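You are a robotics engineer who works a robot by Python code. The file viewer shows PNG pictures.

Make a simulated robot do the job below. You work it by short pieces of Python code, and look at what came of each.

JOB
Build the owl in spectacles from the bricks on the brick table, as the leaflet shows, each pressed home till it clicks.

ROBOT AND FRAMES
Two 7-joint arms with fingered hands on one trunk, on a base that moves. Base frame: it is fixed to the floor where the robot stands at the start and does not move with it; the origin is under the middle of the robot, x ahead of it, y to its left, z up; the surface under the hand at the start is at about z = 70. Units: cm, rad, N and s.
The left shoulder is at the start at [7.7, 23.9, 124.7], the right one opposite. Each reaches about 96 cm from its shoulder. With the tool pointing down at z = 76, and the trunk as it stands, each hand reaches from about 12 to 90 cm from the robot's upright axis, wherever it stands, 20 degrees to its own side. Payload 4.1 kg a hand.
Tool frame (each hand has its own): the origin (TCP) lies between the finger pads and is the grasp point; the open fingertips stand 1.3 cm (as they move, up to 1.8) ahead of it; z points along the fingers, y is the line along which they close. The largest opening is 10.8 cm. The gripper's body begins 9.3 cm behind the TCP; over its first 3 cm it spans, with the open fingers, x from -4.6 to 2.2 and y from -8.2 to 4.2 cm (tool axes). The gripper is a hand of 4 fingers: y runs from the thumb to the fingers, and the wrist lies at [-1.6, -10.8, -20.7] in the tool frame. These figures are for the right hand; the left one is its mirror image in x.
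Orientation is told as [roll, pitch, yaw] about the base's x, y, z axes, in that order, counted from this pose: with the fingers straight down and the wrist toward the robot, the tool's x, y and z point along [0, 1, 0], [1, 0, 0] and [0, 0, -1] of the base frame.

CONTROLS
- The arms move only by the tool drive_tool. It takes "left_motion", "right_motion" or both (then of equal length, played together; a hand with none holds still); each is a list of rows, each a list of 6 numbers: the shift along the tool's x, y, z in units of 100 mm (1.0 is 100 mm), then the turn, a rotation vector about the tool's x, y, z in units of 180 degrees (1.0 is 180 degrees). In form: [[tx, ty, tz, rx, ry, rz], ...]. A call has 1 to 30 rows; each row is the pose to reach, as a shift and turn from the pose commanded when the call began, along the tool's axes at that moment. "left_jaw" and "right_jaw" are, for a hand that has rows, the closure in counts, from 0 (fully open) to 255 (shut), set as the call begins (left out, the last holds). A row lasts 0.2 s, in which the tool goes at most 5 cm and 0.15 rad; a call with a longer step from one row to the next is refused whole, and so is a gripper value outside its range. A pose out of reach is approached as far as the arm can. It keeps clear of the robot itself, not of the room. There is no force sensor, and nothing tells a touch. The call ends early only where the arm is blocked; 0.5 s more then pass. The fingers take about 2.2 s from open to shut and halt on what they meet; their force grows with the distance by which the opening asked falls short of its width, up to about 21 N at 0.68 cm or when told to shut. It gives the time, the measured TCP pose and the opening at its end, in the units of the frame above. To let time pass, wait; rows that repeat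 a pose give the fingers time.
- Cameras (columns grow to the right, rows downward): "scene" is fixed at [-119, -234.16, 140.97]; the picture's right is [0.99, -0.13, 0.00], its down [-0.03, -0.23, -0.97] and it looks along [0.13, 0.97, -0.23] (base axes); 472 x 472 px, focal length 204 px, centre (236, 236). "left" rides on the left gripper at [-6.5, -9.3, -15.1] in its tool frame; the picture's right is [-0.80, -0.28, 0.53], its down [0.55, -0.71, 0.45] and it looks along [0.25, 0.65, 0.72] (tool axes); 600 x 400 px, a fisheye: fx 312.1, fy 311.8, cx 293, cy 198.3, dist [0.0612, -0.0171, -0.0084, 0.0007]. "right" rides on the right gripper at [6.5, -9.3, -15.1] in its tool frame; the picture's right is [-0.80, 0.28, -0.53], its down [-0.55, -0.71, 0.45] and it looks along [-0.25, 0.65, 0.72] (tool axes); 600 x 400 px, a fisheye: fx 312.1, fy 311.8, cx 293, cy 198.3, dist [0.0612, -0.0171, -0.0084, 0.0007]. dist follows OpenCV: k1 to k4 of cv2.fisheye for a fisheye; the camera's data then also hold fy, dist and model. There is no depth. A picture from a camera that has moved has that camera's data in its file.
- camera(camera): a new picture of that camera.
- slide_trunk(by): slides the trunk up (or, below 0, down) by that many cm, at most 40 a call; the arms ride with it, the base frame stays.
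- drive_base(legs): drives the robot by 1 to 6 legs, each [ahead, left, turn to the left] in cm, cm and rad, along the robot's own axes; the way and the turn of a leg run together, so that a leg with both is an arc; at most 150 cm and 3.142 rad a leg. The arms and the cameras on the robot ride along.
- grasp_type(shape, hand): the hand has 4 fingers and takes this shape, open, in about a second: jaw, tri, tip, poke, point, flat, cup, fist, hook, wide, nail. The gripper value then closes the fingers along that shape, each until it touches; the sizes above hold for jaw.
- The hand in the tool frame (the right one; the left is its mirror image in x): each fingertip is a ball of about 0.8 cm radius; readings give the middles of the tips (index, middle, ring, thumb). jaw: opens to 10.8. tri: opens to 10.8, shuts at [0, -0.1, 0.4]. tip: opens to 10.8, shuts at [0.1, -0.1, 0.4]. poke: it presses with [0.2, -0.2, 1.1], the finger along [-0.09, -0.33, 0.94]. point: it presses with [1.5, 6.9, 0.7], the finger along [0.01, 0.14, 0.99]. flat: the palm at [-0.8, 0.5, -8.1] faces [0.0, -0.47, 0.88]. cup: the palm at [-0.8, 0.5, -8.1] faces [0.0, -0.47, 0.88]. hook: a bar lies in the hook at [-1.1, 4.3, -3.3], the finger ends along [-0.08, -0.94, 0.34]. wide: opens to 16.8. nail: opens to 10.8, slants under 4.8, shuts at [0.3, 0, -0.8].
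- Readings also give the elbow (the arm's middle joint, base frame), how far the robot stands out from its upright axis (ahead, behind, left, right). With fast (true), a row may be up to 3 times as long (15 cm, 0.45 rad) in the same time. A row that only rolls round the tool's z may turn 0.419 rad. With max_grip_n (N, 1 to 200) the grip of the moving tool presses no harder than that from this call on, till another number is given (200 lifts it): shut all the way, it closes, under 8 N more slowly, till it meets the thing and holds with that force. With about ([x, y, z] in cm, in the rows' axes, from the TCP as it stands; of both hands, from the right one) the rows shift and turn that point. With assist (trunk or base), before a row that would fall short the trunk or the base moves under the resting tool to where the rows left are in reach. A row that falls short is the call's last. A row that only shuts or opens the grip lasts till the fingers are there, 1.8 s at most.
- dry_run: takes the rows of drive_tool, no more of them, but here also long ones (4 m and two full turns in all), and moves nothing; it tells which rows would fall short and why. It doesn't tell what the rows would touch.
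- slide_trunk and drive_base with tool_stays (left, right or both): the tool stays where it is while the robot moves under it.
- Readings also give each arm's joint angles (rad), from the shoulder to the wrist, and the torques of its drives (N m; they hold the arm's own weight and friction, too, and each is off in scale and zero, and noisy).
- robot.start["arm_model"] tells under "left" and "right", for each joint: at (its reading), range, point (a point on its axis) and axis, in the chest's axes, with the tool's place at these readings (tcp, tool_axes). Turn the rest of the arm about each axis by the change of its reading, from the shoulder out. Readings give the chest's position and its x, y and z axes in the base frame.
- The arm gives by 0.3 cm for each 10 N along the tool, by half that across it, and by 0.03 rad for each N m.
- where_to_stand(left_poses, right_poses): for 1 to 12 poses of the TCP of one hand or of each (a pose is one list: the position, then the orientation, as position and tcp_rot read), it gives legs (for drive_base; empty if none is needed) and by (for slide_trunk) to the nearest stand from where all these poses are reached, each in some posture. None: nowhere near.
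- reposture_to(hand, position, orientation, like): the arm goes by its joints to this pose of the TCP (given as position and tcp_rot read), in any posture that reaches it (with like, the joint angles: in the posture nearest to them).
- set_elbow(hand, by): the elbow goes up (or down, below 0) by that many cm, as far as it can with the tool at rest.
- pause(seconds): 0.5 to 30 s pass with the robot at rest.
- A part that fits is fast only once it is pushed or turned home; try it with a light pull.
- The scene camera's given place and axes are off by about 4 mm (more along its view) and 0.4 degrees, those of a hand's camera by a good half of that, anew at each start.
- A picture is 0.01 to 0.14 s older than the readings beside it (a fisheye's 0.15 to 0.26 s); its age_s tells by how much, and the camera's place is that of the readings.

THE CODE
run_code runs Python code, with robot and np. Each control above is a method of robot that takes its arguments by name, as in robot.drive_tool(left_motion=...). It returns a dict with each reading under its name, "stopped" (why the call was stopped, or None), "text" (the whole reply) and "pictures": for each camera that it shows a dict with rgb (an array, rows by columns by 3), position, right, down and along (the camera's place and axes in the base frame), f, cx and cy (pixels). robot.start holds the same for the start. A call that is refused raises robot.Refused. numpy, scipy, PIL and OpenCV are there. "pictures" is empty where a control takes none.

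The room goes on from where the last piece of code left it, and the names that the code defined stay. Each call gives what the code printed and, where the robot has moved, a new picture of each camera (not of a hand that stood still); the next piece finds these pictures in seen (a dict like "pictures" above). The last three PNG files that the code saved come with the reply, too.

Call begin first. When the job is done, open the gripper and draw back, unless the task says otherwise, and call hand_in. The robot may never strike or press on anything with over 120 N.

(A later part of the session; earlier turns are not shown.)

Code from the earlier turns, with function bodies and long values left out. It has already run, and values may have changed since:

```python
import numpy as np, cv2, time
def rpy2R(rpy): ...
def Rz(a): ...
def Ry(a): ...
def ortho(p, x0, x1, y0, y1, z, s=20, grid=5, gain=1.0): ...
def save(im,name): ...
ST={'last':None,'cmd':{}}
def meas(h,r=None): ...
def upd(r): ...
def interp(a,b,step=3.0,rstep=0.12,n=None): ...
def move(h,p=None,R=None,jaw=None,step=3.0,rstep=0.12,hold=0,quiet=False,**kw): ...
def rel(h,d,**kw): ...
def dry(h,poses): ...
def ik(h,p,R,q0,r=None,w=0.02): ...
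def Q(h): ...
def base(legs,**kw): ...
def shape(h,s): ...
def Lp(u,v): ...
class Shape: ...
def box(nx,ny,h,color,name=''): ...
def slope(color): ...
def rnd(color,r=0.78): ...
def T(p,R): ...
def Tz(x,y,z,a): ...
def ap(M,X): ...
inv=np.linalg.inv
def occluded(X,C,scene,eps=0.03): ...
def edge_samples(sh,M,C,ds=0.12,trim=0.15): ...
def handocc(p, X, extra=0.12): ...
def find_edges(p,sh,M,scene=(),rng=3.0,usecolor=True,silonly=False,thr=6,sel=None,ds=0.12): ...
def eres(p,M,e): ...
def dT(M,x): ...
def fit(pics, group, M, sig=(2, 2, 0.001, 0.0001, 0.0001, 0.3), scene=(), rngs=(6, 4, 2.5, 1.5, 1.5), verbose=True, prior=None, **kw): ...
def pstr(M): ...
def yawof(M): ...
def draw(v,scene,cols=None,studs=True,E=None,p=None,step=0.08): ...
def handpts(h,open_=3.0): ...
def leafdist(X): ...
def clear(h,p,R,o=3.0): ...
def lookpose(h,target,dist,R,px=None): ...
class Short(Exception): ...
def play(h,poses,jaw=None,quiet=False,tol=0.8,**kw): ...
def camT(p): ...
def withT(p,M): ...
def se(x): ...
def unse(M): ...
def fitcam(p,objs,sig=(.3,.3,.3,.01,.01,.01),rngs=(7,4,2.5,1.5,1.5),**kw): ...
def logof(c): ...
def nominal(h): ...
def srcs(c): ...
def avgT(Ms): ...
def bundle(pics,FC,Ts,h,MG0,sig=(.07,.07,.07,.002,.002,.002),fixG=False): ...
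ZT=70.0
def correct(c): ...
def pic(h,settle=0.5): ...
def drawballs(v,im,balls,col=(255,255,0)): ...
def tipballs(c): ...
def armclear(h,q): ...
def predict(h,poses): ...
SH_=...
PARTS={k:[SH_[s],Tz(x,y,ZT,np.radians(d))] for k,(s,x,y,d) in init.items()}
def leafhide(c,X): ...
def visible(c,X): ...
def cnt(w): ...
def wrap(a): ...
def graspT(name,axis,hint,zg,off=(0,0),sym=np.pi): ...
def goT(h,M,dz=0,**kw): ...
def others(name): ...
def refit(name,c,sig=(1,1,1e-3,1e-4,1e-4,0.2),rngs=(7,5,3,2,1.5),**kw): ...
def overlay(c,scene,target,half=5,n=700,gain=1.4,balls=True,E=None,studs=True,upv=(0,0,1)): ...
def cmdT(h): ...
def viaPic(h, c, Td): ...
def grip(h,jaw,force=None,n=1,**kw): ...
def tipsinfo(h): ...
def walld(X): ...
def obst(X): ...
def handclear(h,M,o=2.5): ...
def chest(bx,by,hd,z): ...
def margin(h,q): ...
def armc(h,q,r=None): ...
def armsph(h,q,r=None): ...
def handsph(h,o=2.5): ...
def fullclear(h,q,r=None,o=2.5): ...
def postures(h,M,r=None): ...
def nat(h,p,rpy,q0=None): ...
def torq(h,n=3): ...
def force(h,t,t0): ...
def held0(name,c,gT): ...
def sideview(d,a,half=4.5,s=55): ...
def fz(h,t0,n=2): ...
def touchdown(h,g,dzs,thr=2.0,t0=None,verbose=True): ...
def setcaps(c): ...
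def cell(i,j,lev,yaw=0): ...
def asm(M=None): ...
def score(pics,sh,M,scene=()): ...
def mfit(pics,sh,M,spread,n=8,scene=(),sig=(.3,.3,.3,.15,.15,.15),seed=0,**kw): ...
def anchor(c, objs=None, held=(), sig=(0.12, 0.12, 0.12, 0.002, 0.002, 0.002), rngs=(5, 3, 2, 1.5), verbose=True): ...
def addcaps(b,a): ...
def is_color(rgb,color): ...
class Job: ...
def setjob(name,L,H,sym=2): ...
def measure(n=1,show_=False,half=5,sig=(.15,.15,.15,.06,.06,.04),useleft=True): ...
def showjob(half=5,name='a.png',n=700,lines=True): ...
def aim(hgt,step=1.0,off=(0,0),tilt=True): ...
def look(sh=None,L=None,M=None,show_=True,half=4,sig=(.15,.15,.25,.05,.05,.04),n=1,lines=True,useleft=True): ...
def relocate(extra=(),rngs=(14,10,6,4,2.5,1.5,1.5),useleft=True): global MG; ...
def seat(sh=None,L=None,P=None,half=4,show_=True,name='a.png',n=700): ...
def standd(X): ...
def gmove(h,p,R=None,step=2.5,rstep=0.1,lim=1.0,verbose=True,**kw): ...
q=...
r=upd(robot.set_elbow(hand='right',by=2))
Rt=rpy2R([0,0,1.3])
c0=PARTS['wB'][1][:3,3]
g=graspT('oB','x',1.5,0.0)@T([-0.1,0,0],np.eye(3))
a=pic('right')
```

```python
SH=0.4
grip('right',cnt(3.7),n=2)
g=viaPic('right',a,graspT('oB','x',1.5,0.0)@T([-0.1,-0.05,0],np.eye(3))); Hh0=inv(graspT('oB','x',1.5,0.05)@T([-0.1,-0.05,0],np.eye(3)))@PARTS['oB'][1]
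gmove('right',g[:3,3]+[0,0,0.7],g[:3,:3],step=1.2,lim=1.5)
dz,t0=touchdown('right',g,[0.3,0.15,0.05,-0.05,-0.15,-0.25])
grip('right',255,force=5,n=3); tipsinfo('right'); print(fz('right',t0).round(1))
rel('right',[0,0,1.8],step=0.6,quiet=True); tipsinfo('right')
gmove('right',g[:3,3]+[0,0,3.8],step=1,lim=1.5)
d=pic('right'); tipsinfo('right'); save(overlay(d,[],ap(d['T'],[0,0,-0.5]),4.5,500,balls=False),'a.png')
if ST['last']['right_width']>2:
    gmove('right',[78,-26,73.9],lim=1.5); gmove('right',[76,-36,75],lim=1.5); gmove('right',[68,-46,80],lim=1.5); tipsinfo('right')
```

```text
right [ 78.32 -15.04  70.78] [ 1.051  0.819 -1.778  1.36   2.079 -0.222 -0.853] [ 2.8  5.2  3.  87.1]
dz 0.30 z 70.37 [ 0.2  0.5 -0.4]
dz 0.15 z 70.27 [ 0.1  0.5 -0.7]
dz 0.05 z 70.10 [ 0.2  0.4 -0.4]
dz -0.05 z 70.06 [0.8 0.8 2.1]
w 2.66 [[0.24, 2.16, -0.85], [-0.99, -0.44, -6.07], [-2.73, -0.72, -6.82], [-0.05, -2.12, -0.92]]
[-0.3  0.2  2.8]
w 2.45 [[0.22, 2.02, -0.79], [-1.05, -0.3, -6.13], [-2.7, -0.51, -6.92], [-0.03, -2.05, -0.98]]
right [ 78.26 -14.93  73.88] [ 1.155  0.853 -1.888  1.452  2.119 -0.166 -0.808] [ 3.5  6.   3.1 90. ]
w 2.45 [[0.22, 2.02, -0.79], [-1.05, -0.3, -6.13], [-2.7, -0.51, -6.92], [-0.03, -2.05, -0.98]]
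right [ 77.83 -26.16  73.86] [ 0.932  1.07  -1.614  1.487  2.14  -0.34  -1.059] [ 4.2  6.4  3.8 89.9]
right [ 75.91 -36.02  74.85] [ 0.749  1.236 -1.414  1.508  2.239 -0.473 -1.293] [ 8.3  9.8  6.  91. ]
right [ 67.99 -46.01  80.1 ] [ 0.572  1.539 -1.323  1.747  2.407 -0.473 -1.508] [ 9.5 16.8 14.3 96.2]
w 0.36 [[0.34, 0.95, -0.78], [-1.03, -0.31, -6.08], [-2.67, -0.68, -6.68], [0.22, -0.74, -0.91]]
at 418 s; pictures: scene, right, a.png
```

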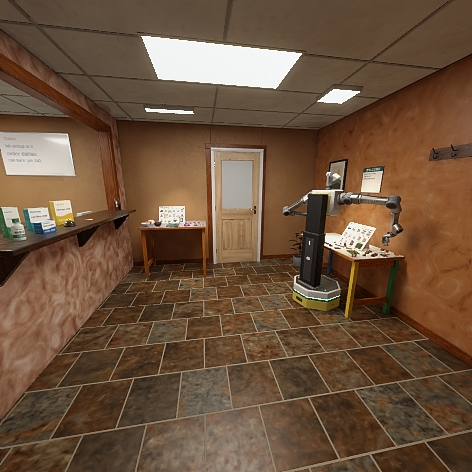

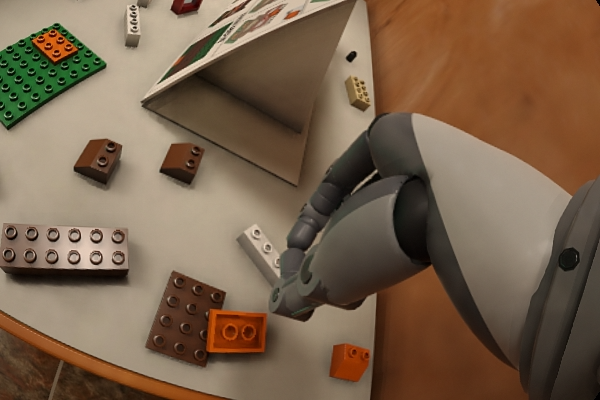

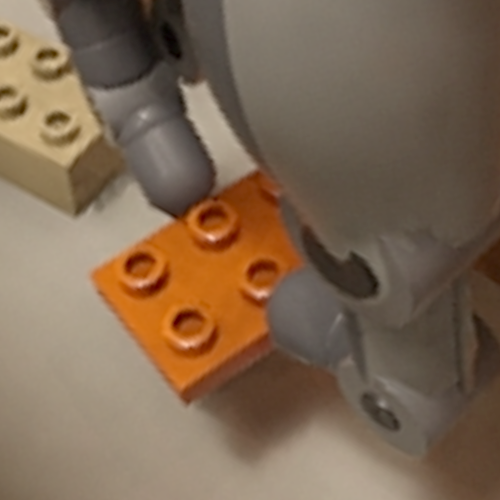

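```python
shape('right','tip'); grip('right',cnt(4.6),force=200,n=2)
move('right',[70,-54,78],[0,0,1.0],step=2,quiet=True); print(Q('right'),np.round(fullclear('right',Q('right')),1))
a=pic('right'); refit('pB',a); refit('wB',a)
save(ortho(a,60,84,-57,-33,70.9,s=36,grid=2,gain=1.3),'a.png')
```

```text
[ 0.297  1.553 -1.087  1.616  2.532 -0.342 -1.382] [18.7 25.7 11.9 94.3]
fit [65.091 -49.386 70.000 | 0.0 -0.0 91.26] n 230 med 0.22 sd [0.006 0.007 0.001 0.    0.    0.003]
fit [69.943 -41.988 70.000 | -0.0 -0.0 -32.04] n 177 med 0.13 sd [0.011 0.009 0.001 0.    0.    0.004]
at 423 s; pictures: scene, right, a.png
```

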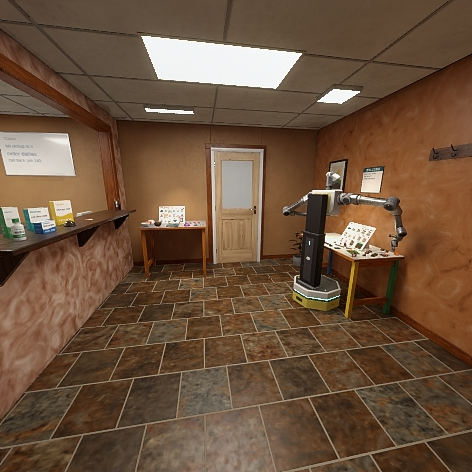

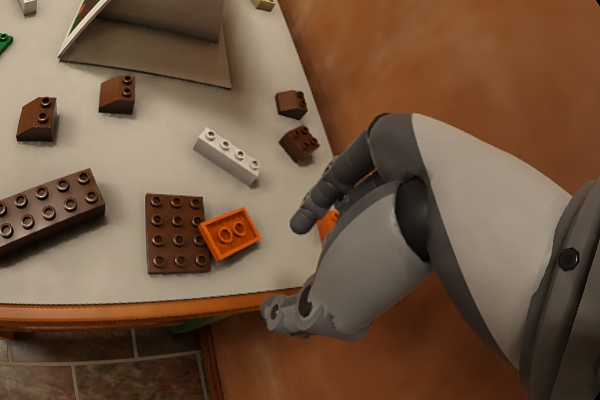

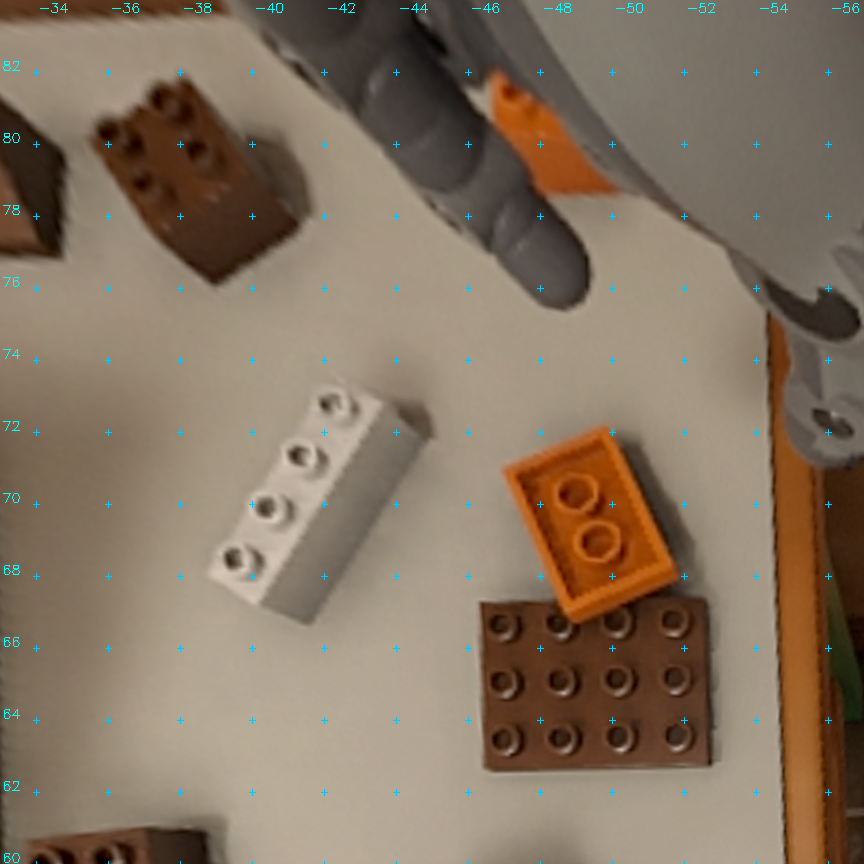

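```python
O23=SH_['o23']; OUP=Shape(O23.V,[], 'orange','o23up')
Mo=Tz(69.35,-49.4,ZT+0.45,np.radians(114))
Mo=mfit([a],OUP,Mo,(.1,.1,.05,.04,.04,.04),n=6,sig=(.3,.3,.06,.08,.08,.1))
save(overlay(a,[(OUP,Mo)],Mo[:3,3],4,600,balls=False),'a.png')
ya=yawof(Mo); Rg=rpy2R([0,0,ya-0.03]); pg=ap(Mo,[0,-0.7,0]); pg[2]=71.35; print(pg,ya)
print(dry('right',[(pg+[0,0,5],Rg),(pg,Rg)]))
q=Q('right')
for pp,RR in interp(ST['cmd']['right'],(pg,Rg),3,0.2):
    q,e=ik('right',pp,RR,q); print(q.round(2),round(e,2),np.round(fullclear('right',q),1))
```

```text
fit [69.539 -49.266 70.298 | 6.8 -3.7 115.62] n 154 med 0.11 sd [0.024 0.021 0.049 0.013 0.009 0.004]
[ 70.16380282 -48.96054958  71.35      ] 2.0179603372118056
every row is in reach
right fingertips at the last pose, as now bent (base frame): [[68.8, -46.2, 71.0], [71.0, -49.0, 76.5], [72.8, -48.6, 77.2], [71.6, -51.7, 71.1]]
[ 0.31  1.47 -1.04  1.51  2.49 -0.51 -1.53] 0.0 [18.  24.3 11.6 92.5]
[ 0.34  1.4  -1.03  1.42  2.43 -0.67 -1.65] 0.0 [17.1 22.9 11.8 91.1]
[ 0.38  1.33 -1.04  1.34  2.36 -0.82 -1.77] 0.0 [16.3 21.7 10.4 89.8]
[ 0.43  1.26 -1.05  1.26  2.29 -0.95 -1.89] 0.0 [15.6 20.7  8.6 88.5]
[ 0.48  1.18 -1.07  1.18  2.22 -1.07 -2.01] 0.0 [15.  20.   6.9 87.2]
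at 423 s; pictures: scene, a.png
```

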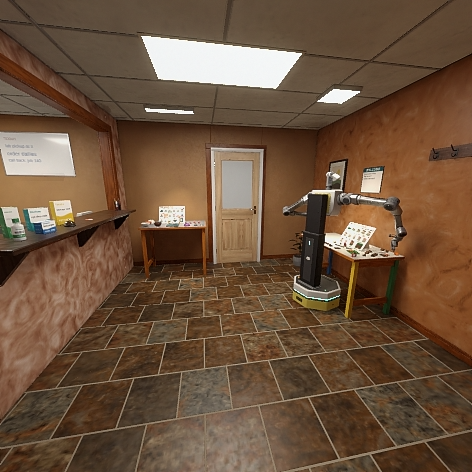

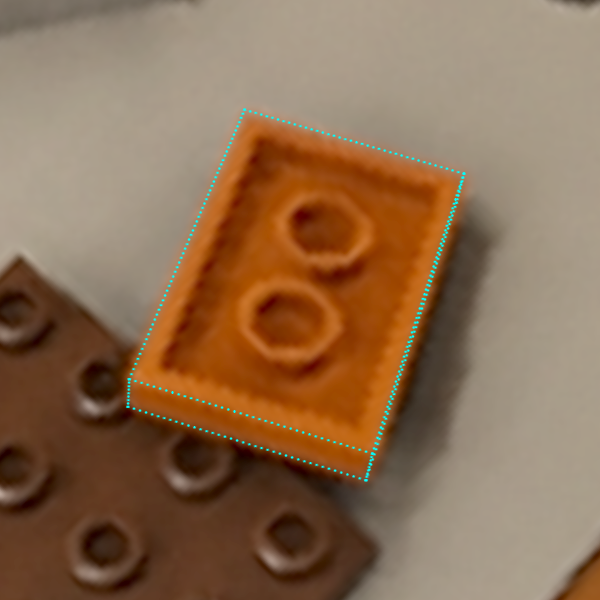

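```python
pg=ap(Mo,[0,-0.45,0]); pg[2]=71.3
grip('right',cnt(4.1),n=2)
gmove('right',pg+[0,0,3.5],Rg)
a=pic('right'); Mo=fit(a,OUP,Mo,sig=(.3,.3,.06,.03,.03,.1))
pg=ap(Mo,[0,-0.45,0]); pg[2]=71.3; g=viaPic('right',a,T(pg,Rg)@T([0.1,0,0],np.eye(3)))
goT('right',g,0.8,step=1,quiet=True)
dz,t0=touchdown('right',g,[0.4,0.2,0.1,0.0,-0.1,-0.2],thr=1.5)
goT('right',g,dz+0.05,quiet=True)
grip('right',255,force=5,n=3); tipsinfo('right'); grip('right',255,force=10,n=2); tipsinfo('right')
rel('right',[0,0,1.8],step=0.6,quiet=True); tipsinfo('right')
d1=pic('right'); upd(robot.pause(seconds=10)); d2=pic('right'); tipsinfo('right')
save(np.hstack([overlay(x,[],ap(x['T'],[0,0,0]),4.5,600,balls=False) for x in(d1,d2)]),'a.png')
```

```text
right [ 69.8  -48.98  75.04] [ 0.445  1.274 -1.018  1.332  2.201 -1.07  -1.929] [13.7 19.9  7.6 90.9]
fit [69.237 -49.183 70.316 | 6.0 -4.4 115.04] n 149 med 0.16 sd [0.009 0.03  0.049 0.01  0.01  0.005]
dz 0.40 z 71.61 [0.1 0.1 0. ]
dz 0.20 z 71.27 [-0.7 -0.8  2.5]
w 2.72 [[0.01, 1.85, 0.45], [-0.95, -0.37, -5.72], [-2.72, -0.67, -6.69], [-0.16, -2.52, 0.27]]
w 2.81 [[-0.07, 1.81, 0.39], [-0.94, -0.36, -6.26], [-2.66, -0.52, -6.94], [-0.21, -2.36, 0.25]]
w 2.8 [[-0.07, 1.81, 0.39], [-0.88, -0.23, -6.34], [-2.71, -0.55, -7.12], [-0.21, -2.36, 0.25]]
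w 2.53 [[0.03, 2.0, 0.48], [-0.85, -0.4, -6.34], [-2.71, -0.55, -7.12], [-0.13, -2.34, 0.23]]
at 450 s; pictures: scene, right, a.png
```

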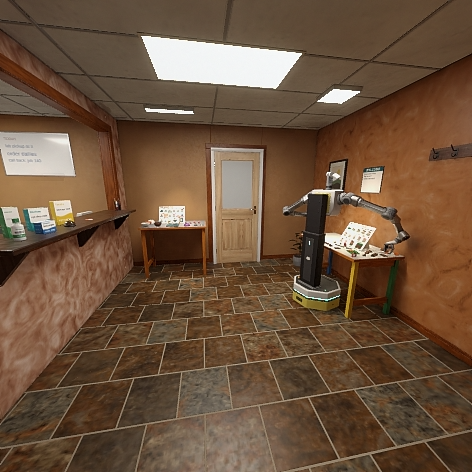

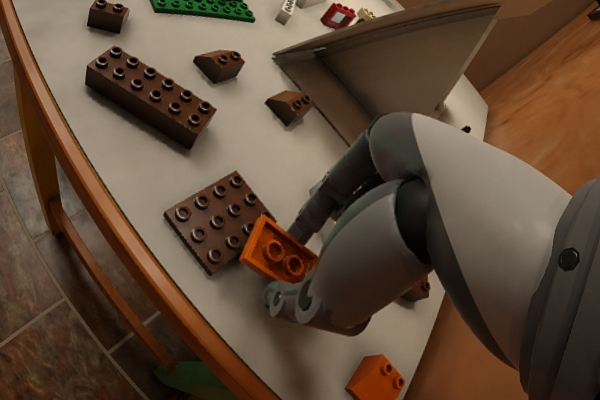

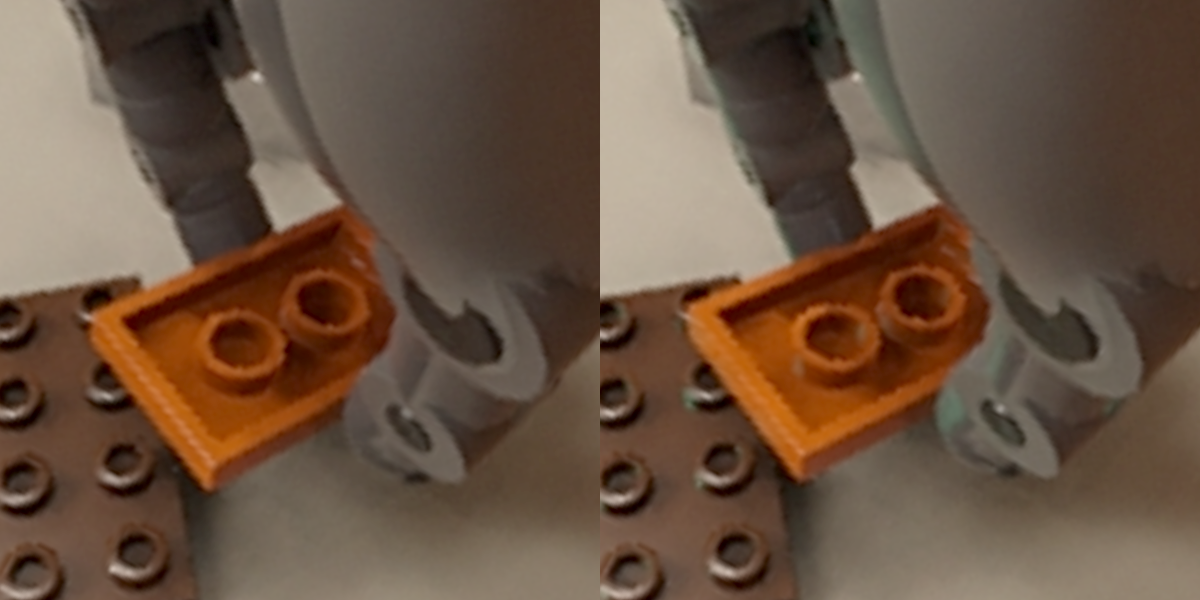

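```python
gmove('right',[64,-47,76.5],[0,0,1.2],rstep=0.12); gmove('right',[56,-45,77],[0,0,0.7],rstep=0.12); tipsinfo('right')
def baseto(x,y,hd=None,**kw):
    bx,by,bh=ST['last']['robot x, y, heading']; d=Rz(-bh)@[x-bx,y-by,0]; legs=[]
    if np.hypot(d[0],d[1])>0.7: legs.append([float(d[0]),float(d[1]),0.])
    if hd is not None and abs(hd-bh)>0.02: legs.append([0.,0.,float(hd-bh)])
    if legs: return base(legs,**kw)
baseto(2,-18,0,tool_stays='right'); tipsinfo('right'); print(Q('right'),np.round(fullclear('left',Q('left')),1))
```

```text
right [ 63.74 -47.1   76.6 ] [ 0.305  1.538 -1.182  1.857  2.222 -0.215 -1.236] [10.1 17.8 17.9 92.6]
right [ 55.92 -44.97  76.89] [ 0.695  1.578 -1.847  2.162  2.588  0.496 -1.199] [ 7.9 17.7 25.5 93.1]
w 2.67 [[-0.02, 1.82, 0.44], [-0.85, -0.4, -6.34], [-2.71, -0.55, -7.12], [-0.13, -2.42, 0.22]]
None [2.07, -17.47, -0.002] [37.8, 24.25, 86.06] [56.11, -44.84, 76.93]
w 2.68 [[-0.02, 1.82, 0.44], [-0.85, -0.4, -6.34], [-2.71, -0.55, -7.12], [-0.13, -2.42, 0.22]]
[ 1.391  0.932 -2.25   1.785  2.878  0.321 -1.119] [ 20.8  28.7  42.  100.2]
at 464 s; pictures: scene, right, left
```

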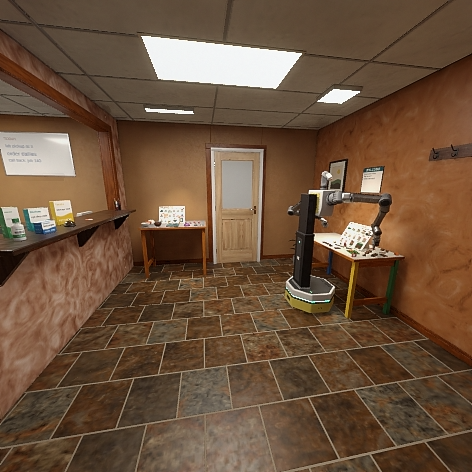

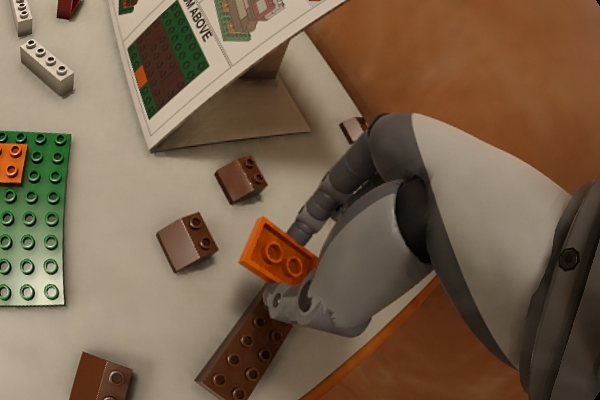

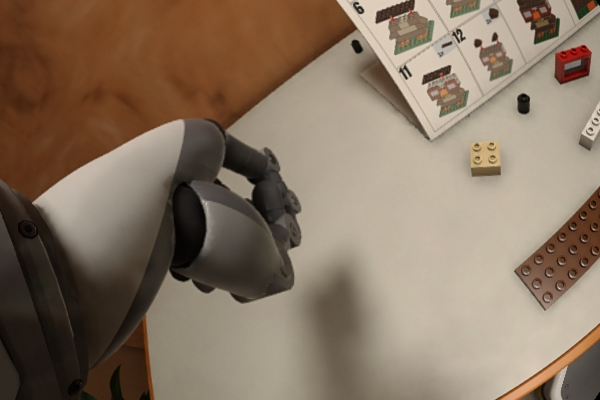

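```python
rel('right',[0,5,0],quiet=True)
base([[-20,0,0]]); tipsinfo('right'); print(Q('right'))
print(dry('right',[([30,-30,76],[0,0,0]),([30,-30,71.4],[0,0,0])]))
Rm=rpy2R([0,0,0])@Ry(np.radians(40)); Rp_=rpy2R([0,0,0])@Ry(np.radians(-80))
print(Rm@[0,0,-1],Rp_@[0,0,-1])
for nm,M in (('pick',T([30,-30,71.2],Rm)),('rel',T([30,-38,72.5],Rp_))):
    print(nm); 
    for o in postures('right',M): print('  ',*o)
```

```text
None [-18.36, -17.76, 0.007] [17.23, 24.39, 86.05] [35.74, -39.85, 77.12]
w 2.68 [[-0.02, 1.82, 0.44], [-0.85, -0.4, -6.34], [-2.71, -0.55, -7.12], [-0.13, -2.42, 0.22]]
[ 1.482  0.777 -2.356  1.827  2.868  0.45  -0.951]
right hand would fall short: row 1, 2 (row 1: joint 3, 5 at its end (1 is at the shoulder); short by 9.1 cm and 0.559 rad; another posture of the arm reaches the last pose; with assist the robot looks for a place from which the rows are in reach)
right fingertips at the last pose, as now bent (base frame): [[31.9, -30.0, 70.9], [29.8, -30.9, 77.6], [29.6, -32.7, 78.4], [27.7, -30.1, 71.1]]
[ 0.         -0.64278761  0.76604444] [0.         0.98480775 0.17364818]
pick
   [-0.06  0.47 -0.61  1.77  0.49 -0.53  0.78] 0.75 [16.5 30.2 51.  81.6] [-11. -57.  94.]
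   [ 0.04  0.63 -0.84  1.72  0.23 -0.37  1.22] 0.79 [16.5 30.2 51.  80.6] [ -8. -62.  97.]
   [ 0.16  0.74 -1.06  1.63 -0.22 -0.25  1.84] 0.88 [16.5 30.2 51.  77.8] [ -4. -65. 100.]
   [ 0.2   0.77 -1.12  1.6  -0.4  -0.23  2.07] 0.92 [16.5 30.2 51.  77.1] [ -3. -65. 101.]
   [ 0.85  0.86 -1.78  1.79  2.61  0.57 -0.36] 0.25 [16.5 30.2 51.  81. ] [ 15. -65. 113.]
   [ 0.66  0.9  -1.49  1.76  2.81  0.42 -0.72] 0.05 [16.5 30.2 51.  80.9] [ 11. -67. 110.]
   [ 0.82  0.85 -1.97  1.49 -1.14 -0.53 -2.84] 0.17 [16.5 30.2 51.  78.8] [ 14. -65. 112.]
rel
   [ 0.31  0.11 -1.19  0.96 -0.85 -1.82  0.75] 0.19 [16.6 29.9 51.  68.2] [  2. -42.  93.]
   [ 0.44  0.17 -1.47  1.02 -0.53 -1.95  0.87] 0.06 [16.6 29.9 51.  68.8] [  6. -43.  95.]
   [ 0.45  0.17 -1.49  1.02 -0.5  -1.96  0.89] 0.05 [16.6 29.9 51.  68.8] [  6. -44.  95.]
   [ 1.04  0.03 -2.47  1.3   0.84 -1.96  1.66] 0.05 [16.6 29.9 51.  73.3] [ 21. -35. 107.]
   [ 0.42  0.19 -1.13  1.3   2.3   1.96 -2.7 ] 0.05 [16.6 29.9 51.  72.5] [  6. -44.  95.]
   [ 0.37  0.17 -1.07  1.32  2.23  1.92 -2.74] 0.09 [16.6 29.9 51.  72.5] [  4. -44.  94.]
   [ 1.03  0.01 -2.18  1.   -2.57  1.93 -1.9 ] 0.08 [16.6 29.9 51.  73. ] [ 20. -34. 107.]
at 468 s; pictures: scene, right, left
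```

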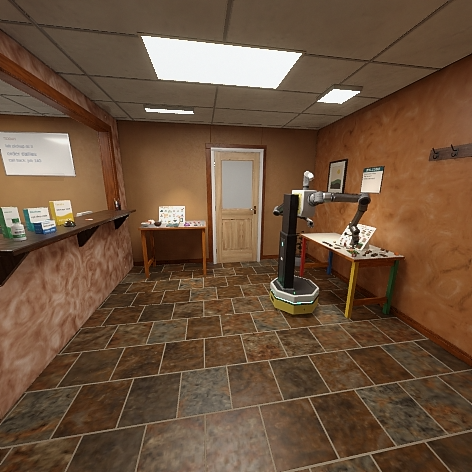

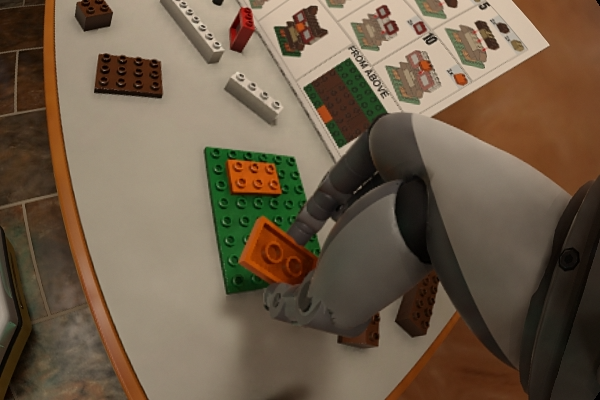

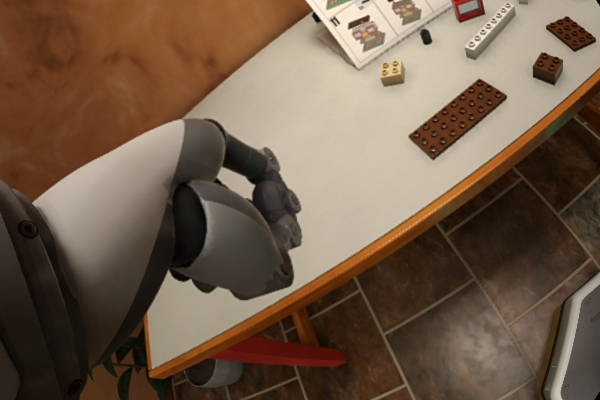

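```python
r=upd(robot.set_elbow(hand='right',by=-15)); print(Q('right'),r['right_elbow'],meas('right')[0]); tipsinfo('right')
print(dry('right',[([30,-31,76],[0,0,0.2]),([30,-31,71.4],[0,0,0.2])]))
for yw in (0.2,0.6):
  for nm,M in (('pick',T([30,-31,71.2],rpy2R([0,0,yw])@Ry(np.radians(45)))),('rel',T([30,-38,72.5],rpy2R([0,0,yw])@Ry(np.radians(-60))))):
    print(yw,nm)
    for o in postures('right',M)[:4]: print('  ',*o)
```

```text
[ 1.482  0.775 -2.356  1.827  2.868  0.45  -0.951] [25.49, -57.26, 130.37] [ 35.76 -39.78  77.05]
w 2.68 [[-0.02, 1.82, 0.44], [-0.85, -0.4, -6.34], [-2.71, -0.55, -7.12], [-0.13, -2.42, 0.22]]
right hand would fall short: row 1, 2 (row 1: joint 3, 5 at its end (1 is at the shoulder); short by 7.7 cm and 0.367 rad; another posture of the arm reaches the last pose; with assist the robot looks for a place from which the rows are in reach)
right fingertips at the last pose, as now bent (base frame): [[31.8, -30.6, 70.9], [29.9, -31.9, 77.6], [30.1, -33.7, 78.4], [27.7, -31.6, 71.1]]
0.2 pick
   [-0.02  0.46 -0.45  1.71  1.07 -0.69  0.19] 0.8 [16.1 29.8 50.6 79.8] [ -9. -57.  94.]
   [ 0.27  0.82 -1.16  1.64  0.49 -0.08  1.19] 0.87 [16.1 29.8 50.6 79.9] [ -0. -67. 103.]
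   [ 0.29  0.82 -1.2   1.55  0.02  0.02  1.67] 0.97 [16.1 29.8 50.6 77.3] [  0. -67. 103.]
   [ 0.29  0.81 -1.2   1.53 -0.07  0.04  1.76] 0.99 [16.1 29.8 50.6 76.9] [  0. -67. 103.]
0.2 rel
   [ 0.15  0.28 -1.07  1.41 -0.87 -1.54  0.68] 0.47 [17.3 30.6 51.6 74.3] [ -4. -49.  92.]
   [ 0.33  0.38 -1.36  1.45 -0.62 -1.71  0.86] 0.3 [17.3 30.6 51.6 74.8] [  3. -52.  95.]
   [ 0.59  0.44 -1.73  1.52 -0.27 -1.86  1.14] 0.14 [17.3 30.6 51.6 75.9] [ 11. -53.  99.]
   [ 1.08  0.28 -2.38  1.66  0.45 -1.85  1.78] 0.16 [17.3 30.6 51.6 79.6] [ 23. -44. 110.]
0.6 pick
   [ 0.12  0.28 -0.17  1.5   1.23 -1.25 -0.31] 0.68 [14.6 28.  48.8 79.6] [ -3. -51.  93.]
   [ 0.21  0.57 -0.56  1.52  1.52 -0.9  -0.23] 0.97 [14.6 28.  48.8 79.6] [ -0. -60.  97.]
   [ 0.67  0.83 -1.67  1.34  0.13  0.41  1.65] 0.89 [14.6 28.  48.8 77.4] [ 11. -65. 109.]
   [ 0.69  0.84 -1.71  1.36  0.21  0.4   1.59] 0.86 [14.6 28.  48.8 77.7] [ 12. -65. 109.]
0.6 rel
   [ 0.07  0.47 -1.1   1.56 -0.98 -1.18  0.61] 0.82 [18.7 32.3 53.2 74.2] [ -7. -56.  94.]
   [ 0.26  0.56 -1.38  1.58 -0.82 -1.36  0.77] 0.64 [18.7 32.3 53.2 74.5] [ -1. -59.  97.]
   [ 0.48  0.6  -1.7   1.62 -0.63 -1.54  0.96] 0.47 [18.7 32.3 53.2 75.2] [  7. -59. 100.]
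   [ 0.92  0.48 -2.3   1.69 -0.19 -1.76  1.45] 0.25 [18.7 32.3 53.2 77.5] [ 20. -53. 108.]
at 468 s; pictures: scene
```

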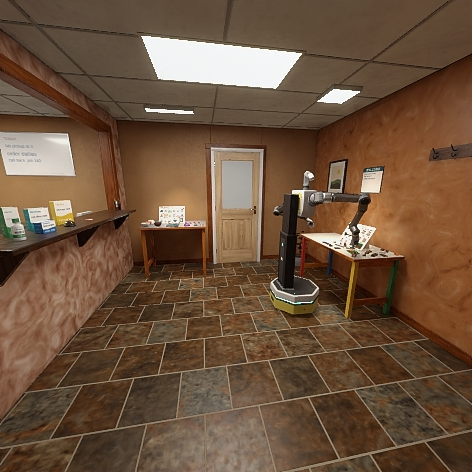

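```python
base([[-6,10,0]])
p0=ST['cmd']['right'][0].copy(); R_=ST['cmd']['right'][1]
t=dry('right',[([p0[0],p0[1],71.3],R_)]); print(t)
if 'every row' in t:
    g=T([p0[0],p0[1],71.3],R_); goT('right',g,1.2,step=1.5,quiet=True)
    dz,t0=touchdown('right',g,[0.7,0.5,0.3,0.15,0.05,-0.05,-0.15],thr=1.5)
    grip('right',cnt(4.3),n=3); rel('right',[0,0,5],step=1.5,quiet=True)
    a=pic('right'); Mo=Tz(p0[0]-0.5,p0[1]+0.1,ZT+0.4,0.73); Mo=mfit([a],OUP,Mo,(.2,.2,.0,.0,.0,.06),n=6,sig=(.5,.5,.02,.01,.01,.2))
    save(overlay(a,[(OUP,Mo)],Mo[:3,3],4,500,balls=False),'a.png')
```

```text
None [-24.43, -7.49, 0.0] [11.62, 34.32, 86.03] [29.95, -29.84, 76.85]
every row is in reach
right fingertips at the last pose, as now bent (base frame): [[31.3, -28.7, 71.1], [30.3, -30.7, 77.8], [31.4, -32.2, 78.6], [28.2, -31.5, 71.3]]
dz 0.70 z 72.11 [-0.2 -0.1  0.6]
dz 0.50 z 72.03 [-0.  -0.   0.8]
dz 0.30 z 71.85 [-0.  -0.2  0.5]
dz 0.15 z 71.71 [-0.1 -0.1  0.2]
dz 0.05 z 71.56 [-0.   0.1  0.3]
dz -0.05 z 71.50 [0.  0.  0.1]
dz -0.15 z 71.52 [-0.1  0.2  0.2]
fit [29.430 -29.563 70.383 | 0.7 1.1 42.81] n 142 med 0.08 sd [0.012 0.008 0.019 0.008 0.007 0.005]
at 483 s; pictures: scene, right, left, a.png
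```

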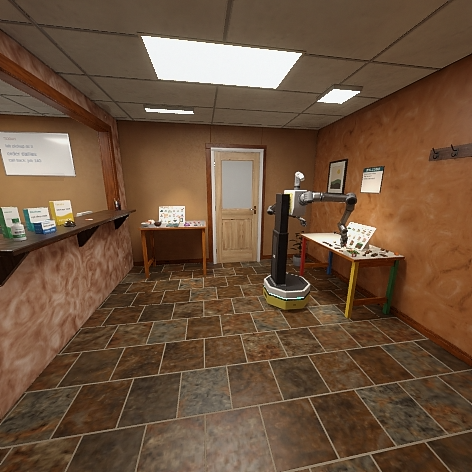

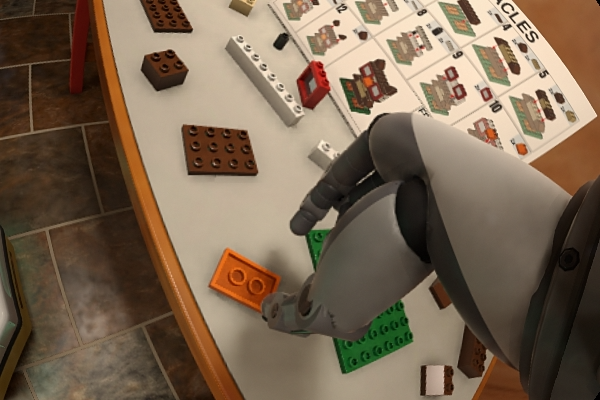

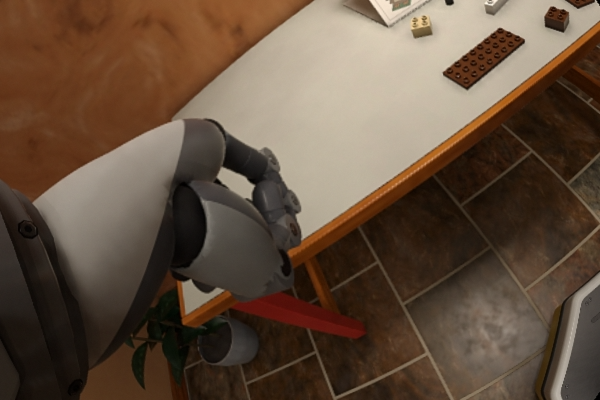

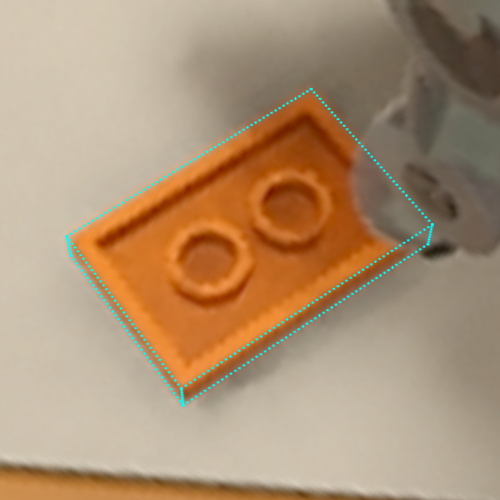

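```python
rel('right',[0,0,10],quiet=True)
base([[8,-10,0]])
psi=yawof(Mo)-0.03; u=np.array([-np.sin(psi),np.cos(psi),0]); PP=np.array([-0.08,0,0.35])
def Rl(deg): return rpy2R([0,0,psi])@Ry(np.radians(deg))
def atP(P,R): return T(np.array(P)-R@PP,R)
nat('right',[32,-36,86],[0,0,psi],[0.2,0.6,-0.8,1.7,0.3,-0.8,0.6])
P0_=Mo[:3,3]-0.7*u; P0_[2]=70.9
print(dry('right',[(atP(P0_+[0,0,4],Rl(40))[:3,3],Rl(40)),(atP(P0_,Rl(40))[:3,3],Rl(40)),(atP([32,-36,76],Rl(0))[:3,3],Rl(0)),(atP([32,-36,73],Rl(-62))[:3,3],Rl(-62))]))
goT('right',atP(P0_+[0,0,3.5],Rl(40)),step=2.5); print(Q('right'),np.round(fullclear('right',Q('right')),1))
a=pic('right'); Mo=fit(a,OUP,Mo,sig=(.5,.5,.01,.001,.001,.2)); save(overlay(a,[(OUP,Mo)],Mo[:3,3]+[0,0,1],6,600),'a.png')
```

```text
None [-16.13, -17.35, 0.0] [19.31, 24.59, 85.94] [37.81, -39.57, 86.39]
nat [ 0.28  0.94 -0.85  2.24  0.54 -1.    0.46] 0.0
None [ 0.284  0.93  -0.848  2.243  0.532 -1.007  0.456] [2.28, -70.0, 106.17]
right t=489 p [ 32.07 -35.94  86.04] rpy [0.004, -0.001, 0.72] err [0. 0. 0.] [0. 0. 0.] w 4.24
every row is in reach
right fingertips at the last pose, as now bent (base frame): [[34.3, -34.2, 72.8], [28.8, -33.0, 76.3], [28.5, -33.3, 78.2], [29.7, -38.1, 73.1]]
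{"right joints allow a turn about the tool's z of": [2.967, -2.793]}
right t=491 p [ 29.9  -30.38  74.5 ] rpy [0.693, 0.002, 0.717] err [-0.1  -0.17 -0.22] [-0.005 -0.002 -0.   ] w 4.24
[ 0.365  0.808 -0.911  1.731  1.566 -0.672 -0.093] [15.7 26.6 48.8 84.6]
fit [29.515 -29.564 70.384 | 0.7 1.1 43.34] n 67 med 0.14 sd [0.01  0.013 0.01  0.001 0.001 0.007]
at 491 s; pictures: scene, right, left, a.png
```

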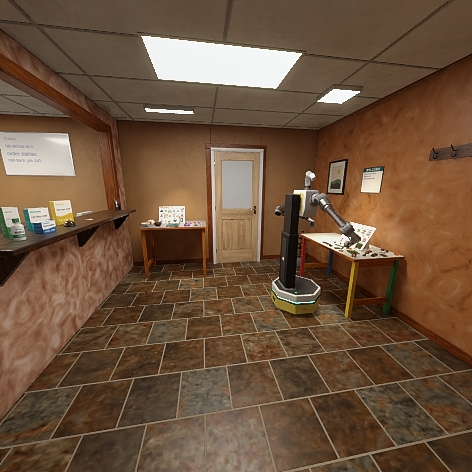

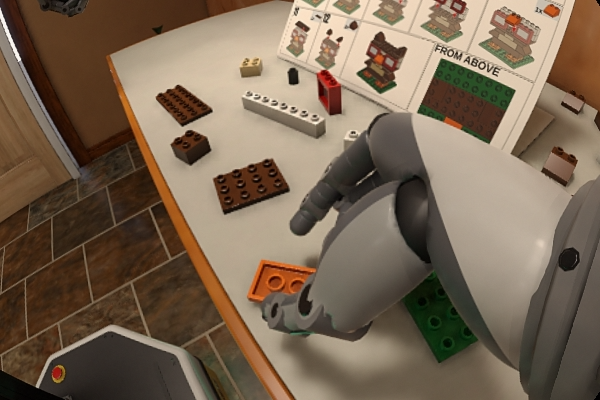

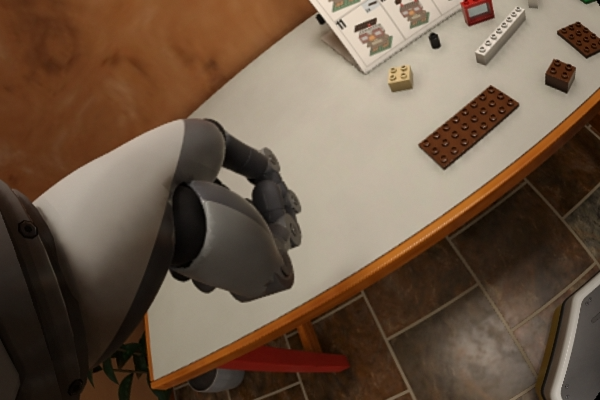

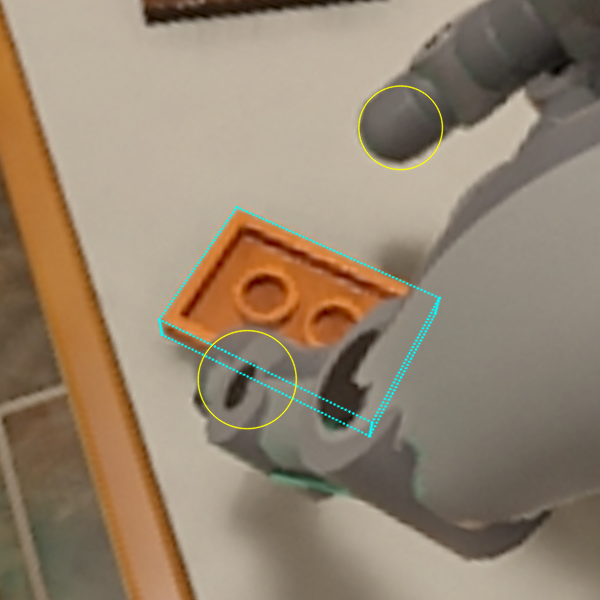

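```python
P0_=Mo[:3,3]-0.7*u; P0_[2]=70.9
g=viaPic('right',a,atP(P0_,Rl(40))); offs=g[:3,3]-atP(P0_,Rl(40))[:3,3]; print(offs)
goT('right',g,0.8,step=1,quiet=True)
dz,t0=touchdown('right',g,[0.35,0.2,0.1,0.0,-0.1,-0.2],thr=1.5)
goT('right',g,dz+0.05,quiet=True)
grip('right',255,force=5,n=3); grip('right',255,force=8,n=2); tipsinfo('right')
rel('right',[0,0,1.8],step=0.6,quiet=True); tipsinfo('right')
d1=pic('right')
goT('right',atP([31,-33,75.2],Rl(0)),step=1,rstep=0.1,quiet=True); goT('right',atP([32,-36,74.6],Rl(-62)),step=1,rstep=0.1); print(Q('right'),np.round(fullclear('right',Q('right')),1))
d2=pic('right'); tipsinfo('right')
save(np.hstack([overlay(x,[],ap(x['T'],[0,0,0]),5.5,600,balls=False) for x in(d1,d2)]),'a.png')
```

```text
[0.05713774 0.06608928 0.21832771]
dz 0.35 z 71.65 [-0.1 -0.3  0. ]
dz 0.20 z 71.59 [ 0.2  0.2 -0.2]
dz 0.10 z 71.56 [-0.7  0.4  1.9]
w 3.08 [[0.13, 2.03, 0.43], [-0.94, -0.42, -5.83], [-2.72, -0.61, -6.68], [-0.13, -2.37, 0.29]]
w 3.08 [[0.13, 2.03, 0.43], [-0.93, -0.35, -5.93], [-2.71, -0.64, -6.76], [-0.13, -2.37, 0.29]]
{"right joints allow a turn about the tool's z of": [2.094, -3.84]}
right t=506 p [ 31.74 -35.77  74.67] rpy [-1.084, 0.007, 0.712] err [-0.03 -0.03 -0.02] [-0.006  0.004 -0.005] w 0.0
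[ 0.049  0.478 -1.096  1.632 -1.023 -1.127  0.511] [17.5 29.9 51.8 75.8]
w 0.0 [[0.22, 0.43, 0.44], [-0.86, -0.28, -6.42], [-2.63, -0.42, -7.15], [0.03, -0.73, 0.33]]
at 507 s; pictures: scene, right, a.png
```

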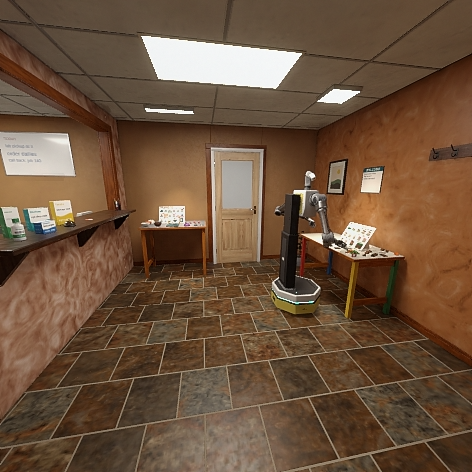

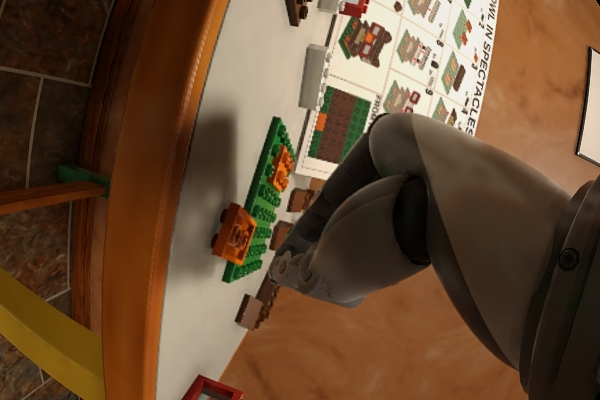

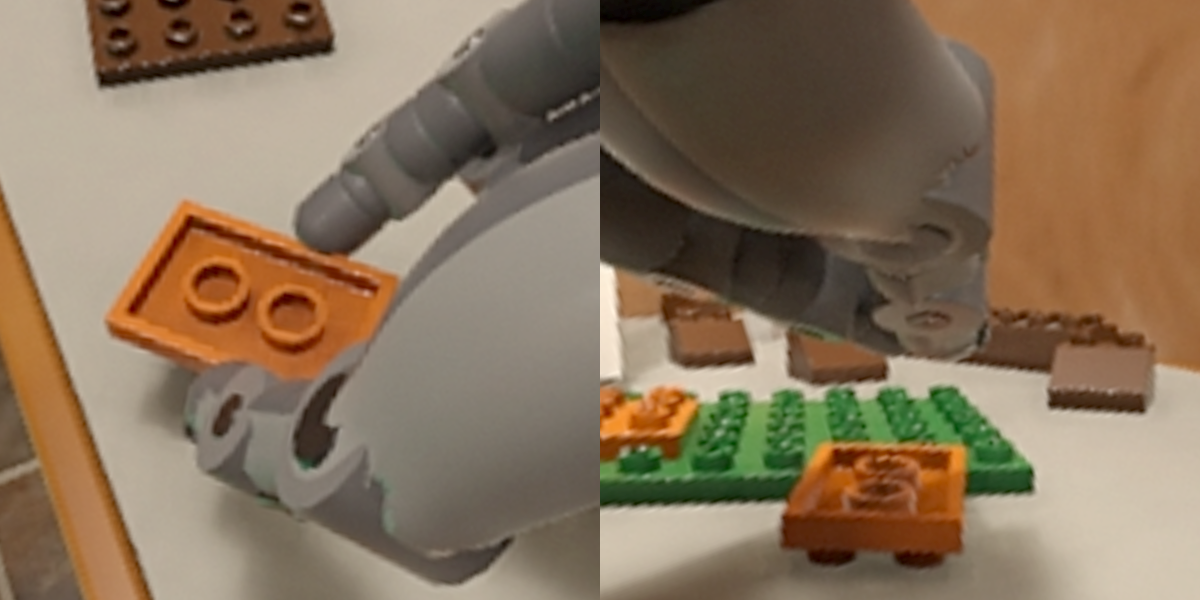

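```python
rel('right',[0,0,3],quiet=True); goT('right',atP([31,-37,78],Rl(0)),jaw=cnt(4.4),max_grip_n=200,quiet=True)
a=pic('right'); P=relocate(useleft=False,rngs=(6,4,2.5,1.5))
save(ortho(a,24,42,-44,-24,71.04,s=40,grid=2,gain=1.2),'a.png')
```

```text
model moved [-0.04  0.05  0.  ] 0.05 [40.282 -34.729 70.000 | 0.0 -0.0 -103.18]
at 511 s; pictures: scene, right, a.png
```

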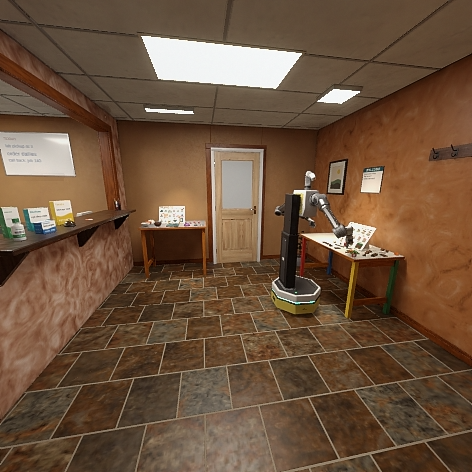

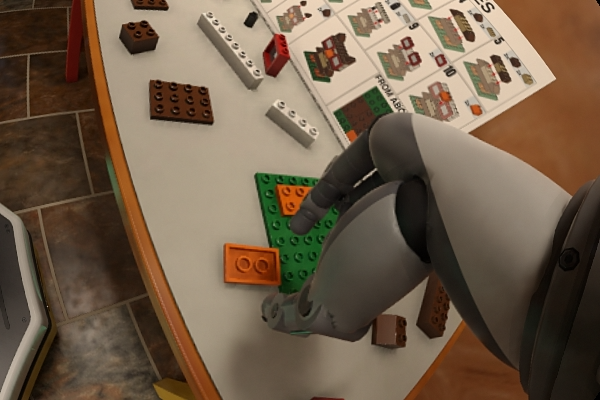

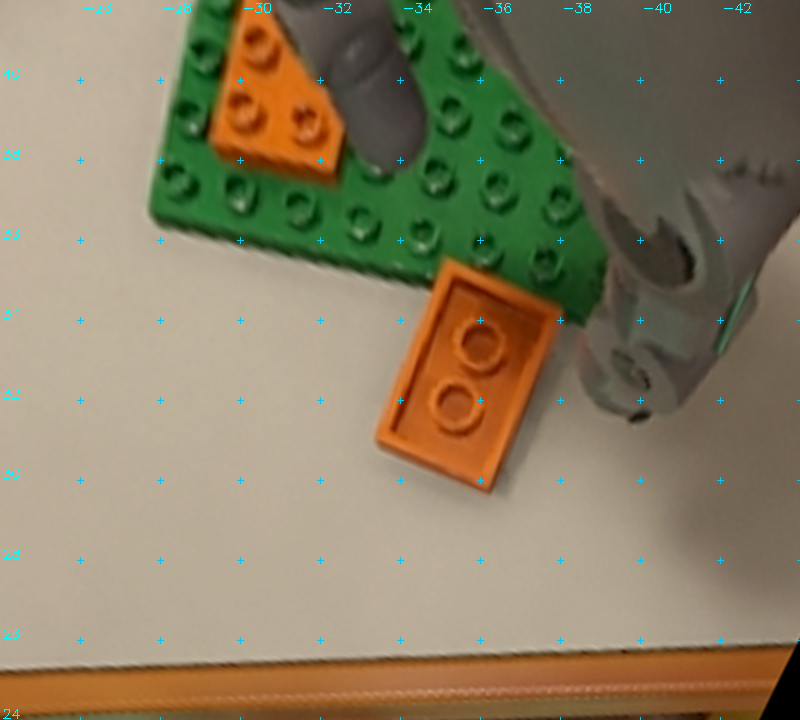

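```python
def touchdown(h,g,dzs,thr=3.5,t0=None,verbose=True):
    t0=torq(h,2) if t0 is None else t0; out=[]
    for dz in dzs:
        goT(h,g,dz,quiet=True,step=1); F=fz(h,t0,1); out.append('%.2f:%.2f/%.1f'%(dz,meas(h)[0][2],F[2]))
        if F[2]>thr: break
    if verbose: print('touch',' '.join(out))
    return dz+max(0,F[2]-1.5)*0.035,t0
Mo=mfit([a],OUP,Tz(32.5,-35.7,70.45,np.radians(69)),(.1,.1,.05,.04,.04,.04),n=4,sig=(.3,.3,.04,.05,.05,.1))
psi=yawof(Mo)-0.03; P0_=ap(Mo,[0,0.3,0]); P0_[2]=70.9
goT('right',atP(P0_+[0,0,3],Rl(0)),quiet=True)
a=pic('right'); Mo=fit(a,OUP,Mo,sig=(.3,.3,.03,.03,.03,.1)); P0_=ap(Mo,[0,0.3,0]); P0_[2]=70.9
g=viaPic('right',a,atP(P0_,Rl(0))); goT('right',g,0.8,step=1,quiet=True)
dz,t0=touchdown('right',g,np.arange(0.35,-0.5,-0.12)); goT('right',g,dz,quiet=True)
grip('right',255,force=5,n=3); grip('right',255,force=8,n=2); tipsinfo('right')
rel('right',[0,0,1.2],step=0.6,quiet=True)
psi=0.25; g2=atP([29.5,-31,70.9],Rl(0)); g2[2,3]=g[2,3]+dz
goT('right',g2,1.2,step=1,quiet=True); tipsinfo('right')
dz,t0=touchdown('right',g2,np.arange(0.5,-0.5,-0.12)); goT('right',g2,dz,quiet=True)
grip('right',cnt(4.3),n=3); rel('right',[0,0,4],step=1.5,quiet=True)
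a=pic('right'); Mo=mfit([a],OUP,Tz(29.4,-31.3,70.4,0.28),(.2,.2,.0,.0,.0,.06),n=6,sig=(.5,.5,.01,.005,.005,.2))
save(overlay(a,[(OUP,Mo)],Mo[:3,3],4,500,balls=False),'a.png')
```

```text
fit [32.755 -35.660 70.369 | -4.4 11.2 64.60] n 189 med 0.27 sd [0.024 0.011 0.038 0.011 0.011 0.005]
fit [32.718 -35.608 70.361 | -4.1 11.0 64.24] n 124 med 0.17 sd [0.016 0.013 0.029 0.011 0.009 0.005]
touch 0.35:71.73/1.4 0.23:71.52/1.3 0.11:71.32/0.9 -0.01:71.37/1.8 -0.13:71.35/5.3
w 2.6 [[0.1, 2.07, 0.41], [-0.9, -0.28, -6.31], [-2.8, -0.51, -7.16], [-0.08, -2.25, 0.3]]
w 2.54 [[0.04, 1.9, 0.45], [-0.9, -0.28, -6.31], [-2.8, -0.51, -7.16], [-0.08, -2.25, 0.3]]
touch 0.50:71.79/-0.7 0.38:71.72/-0.3 0.26:71.49/0.0 0.14:71.36/-0.5 0.02:71.31/2.4 -0.10:71.30/5.7
fit [29.216 -31.333 70.394 | 0.3 0.5 18.29] n 139 med 0.12 sd [0.009 0.008 0.01  0.005 0.004 0.005]
at 538 s; pictures: scene, right, a.png
```

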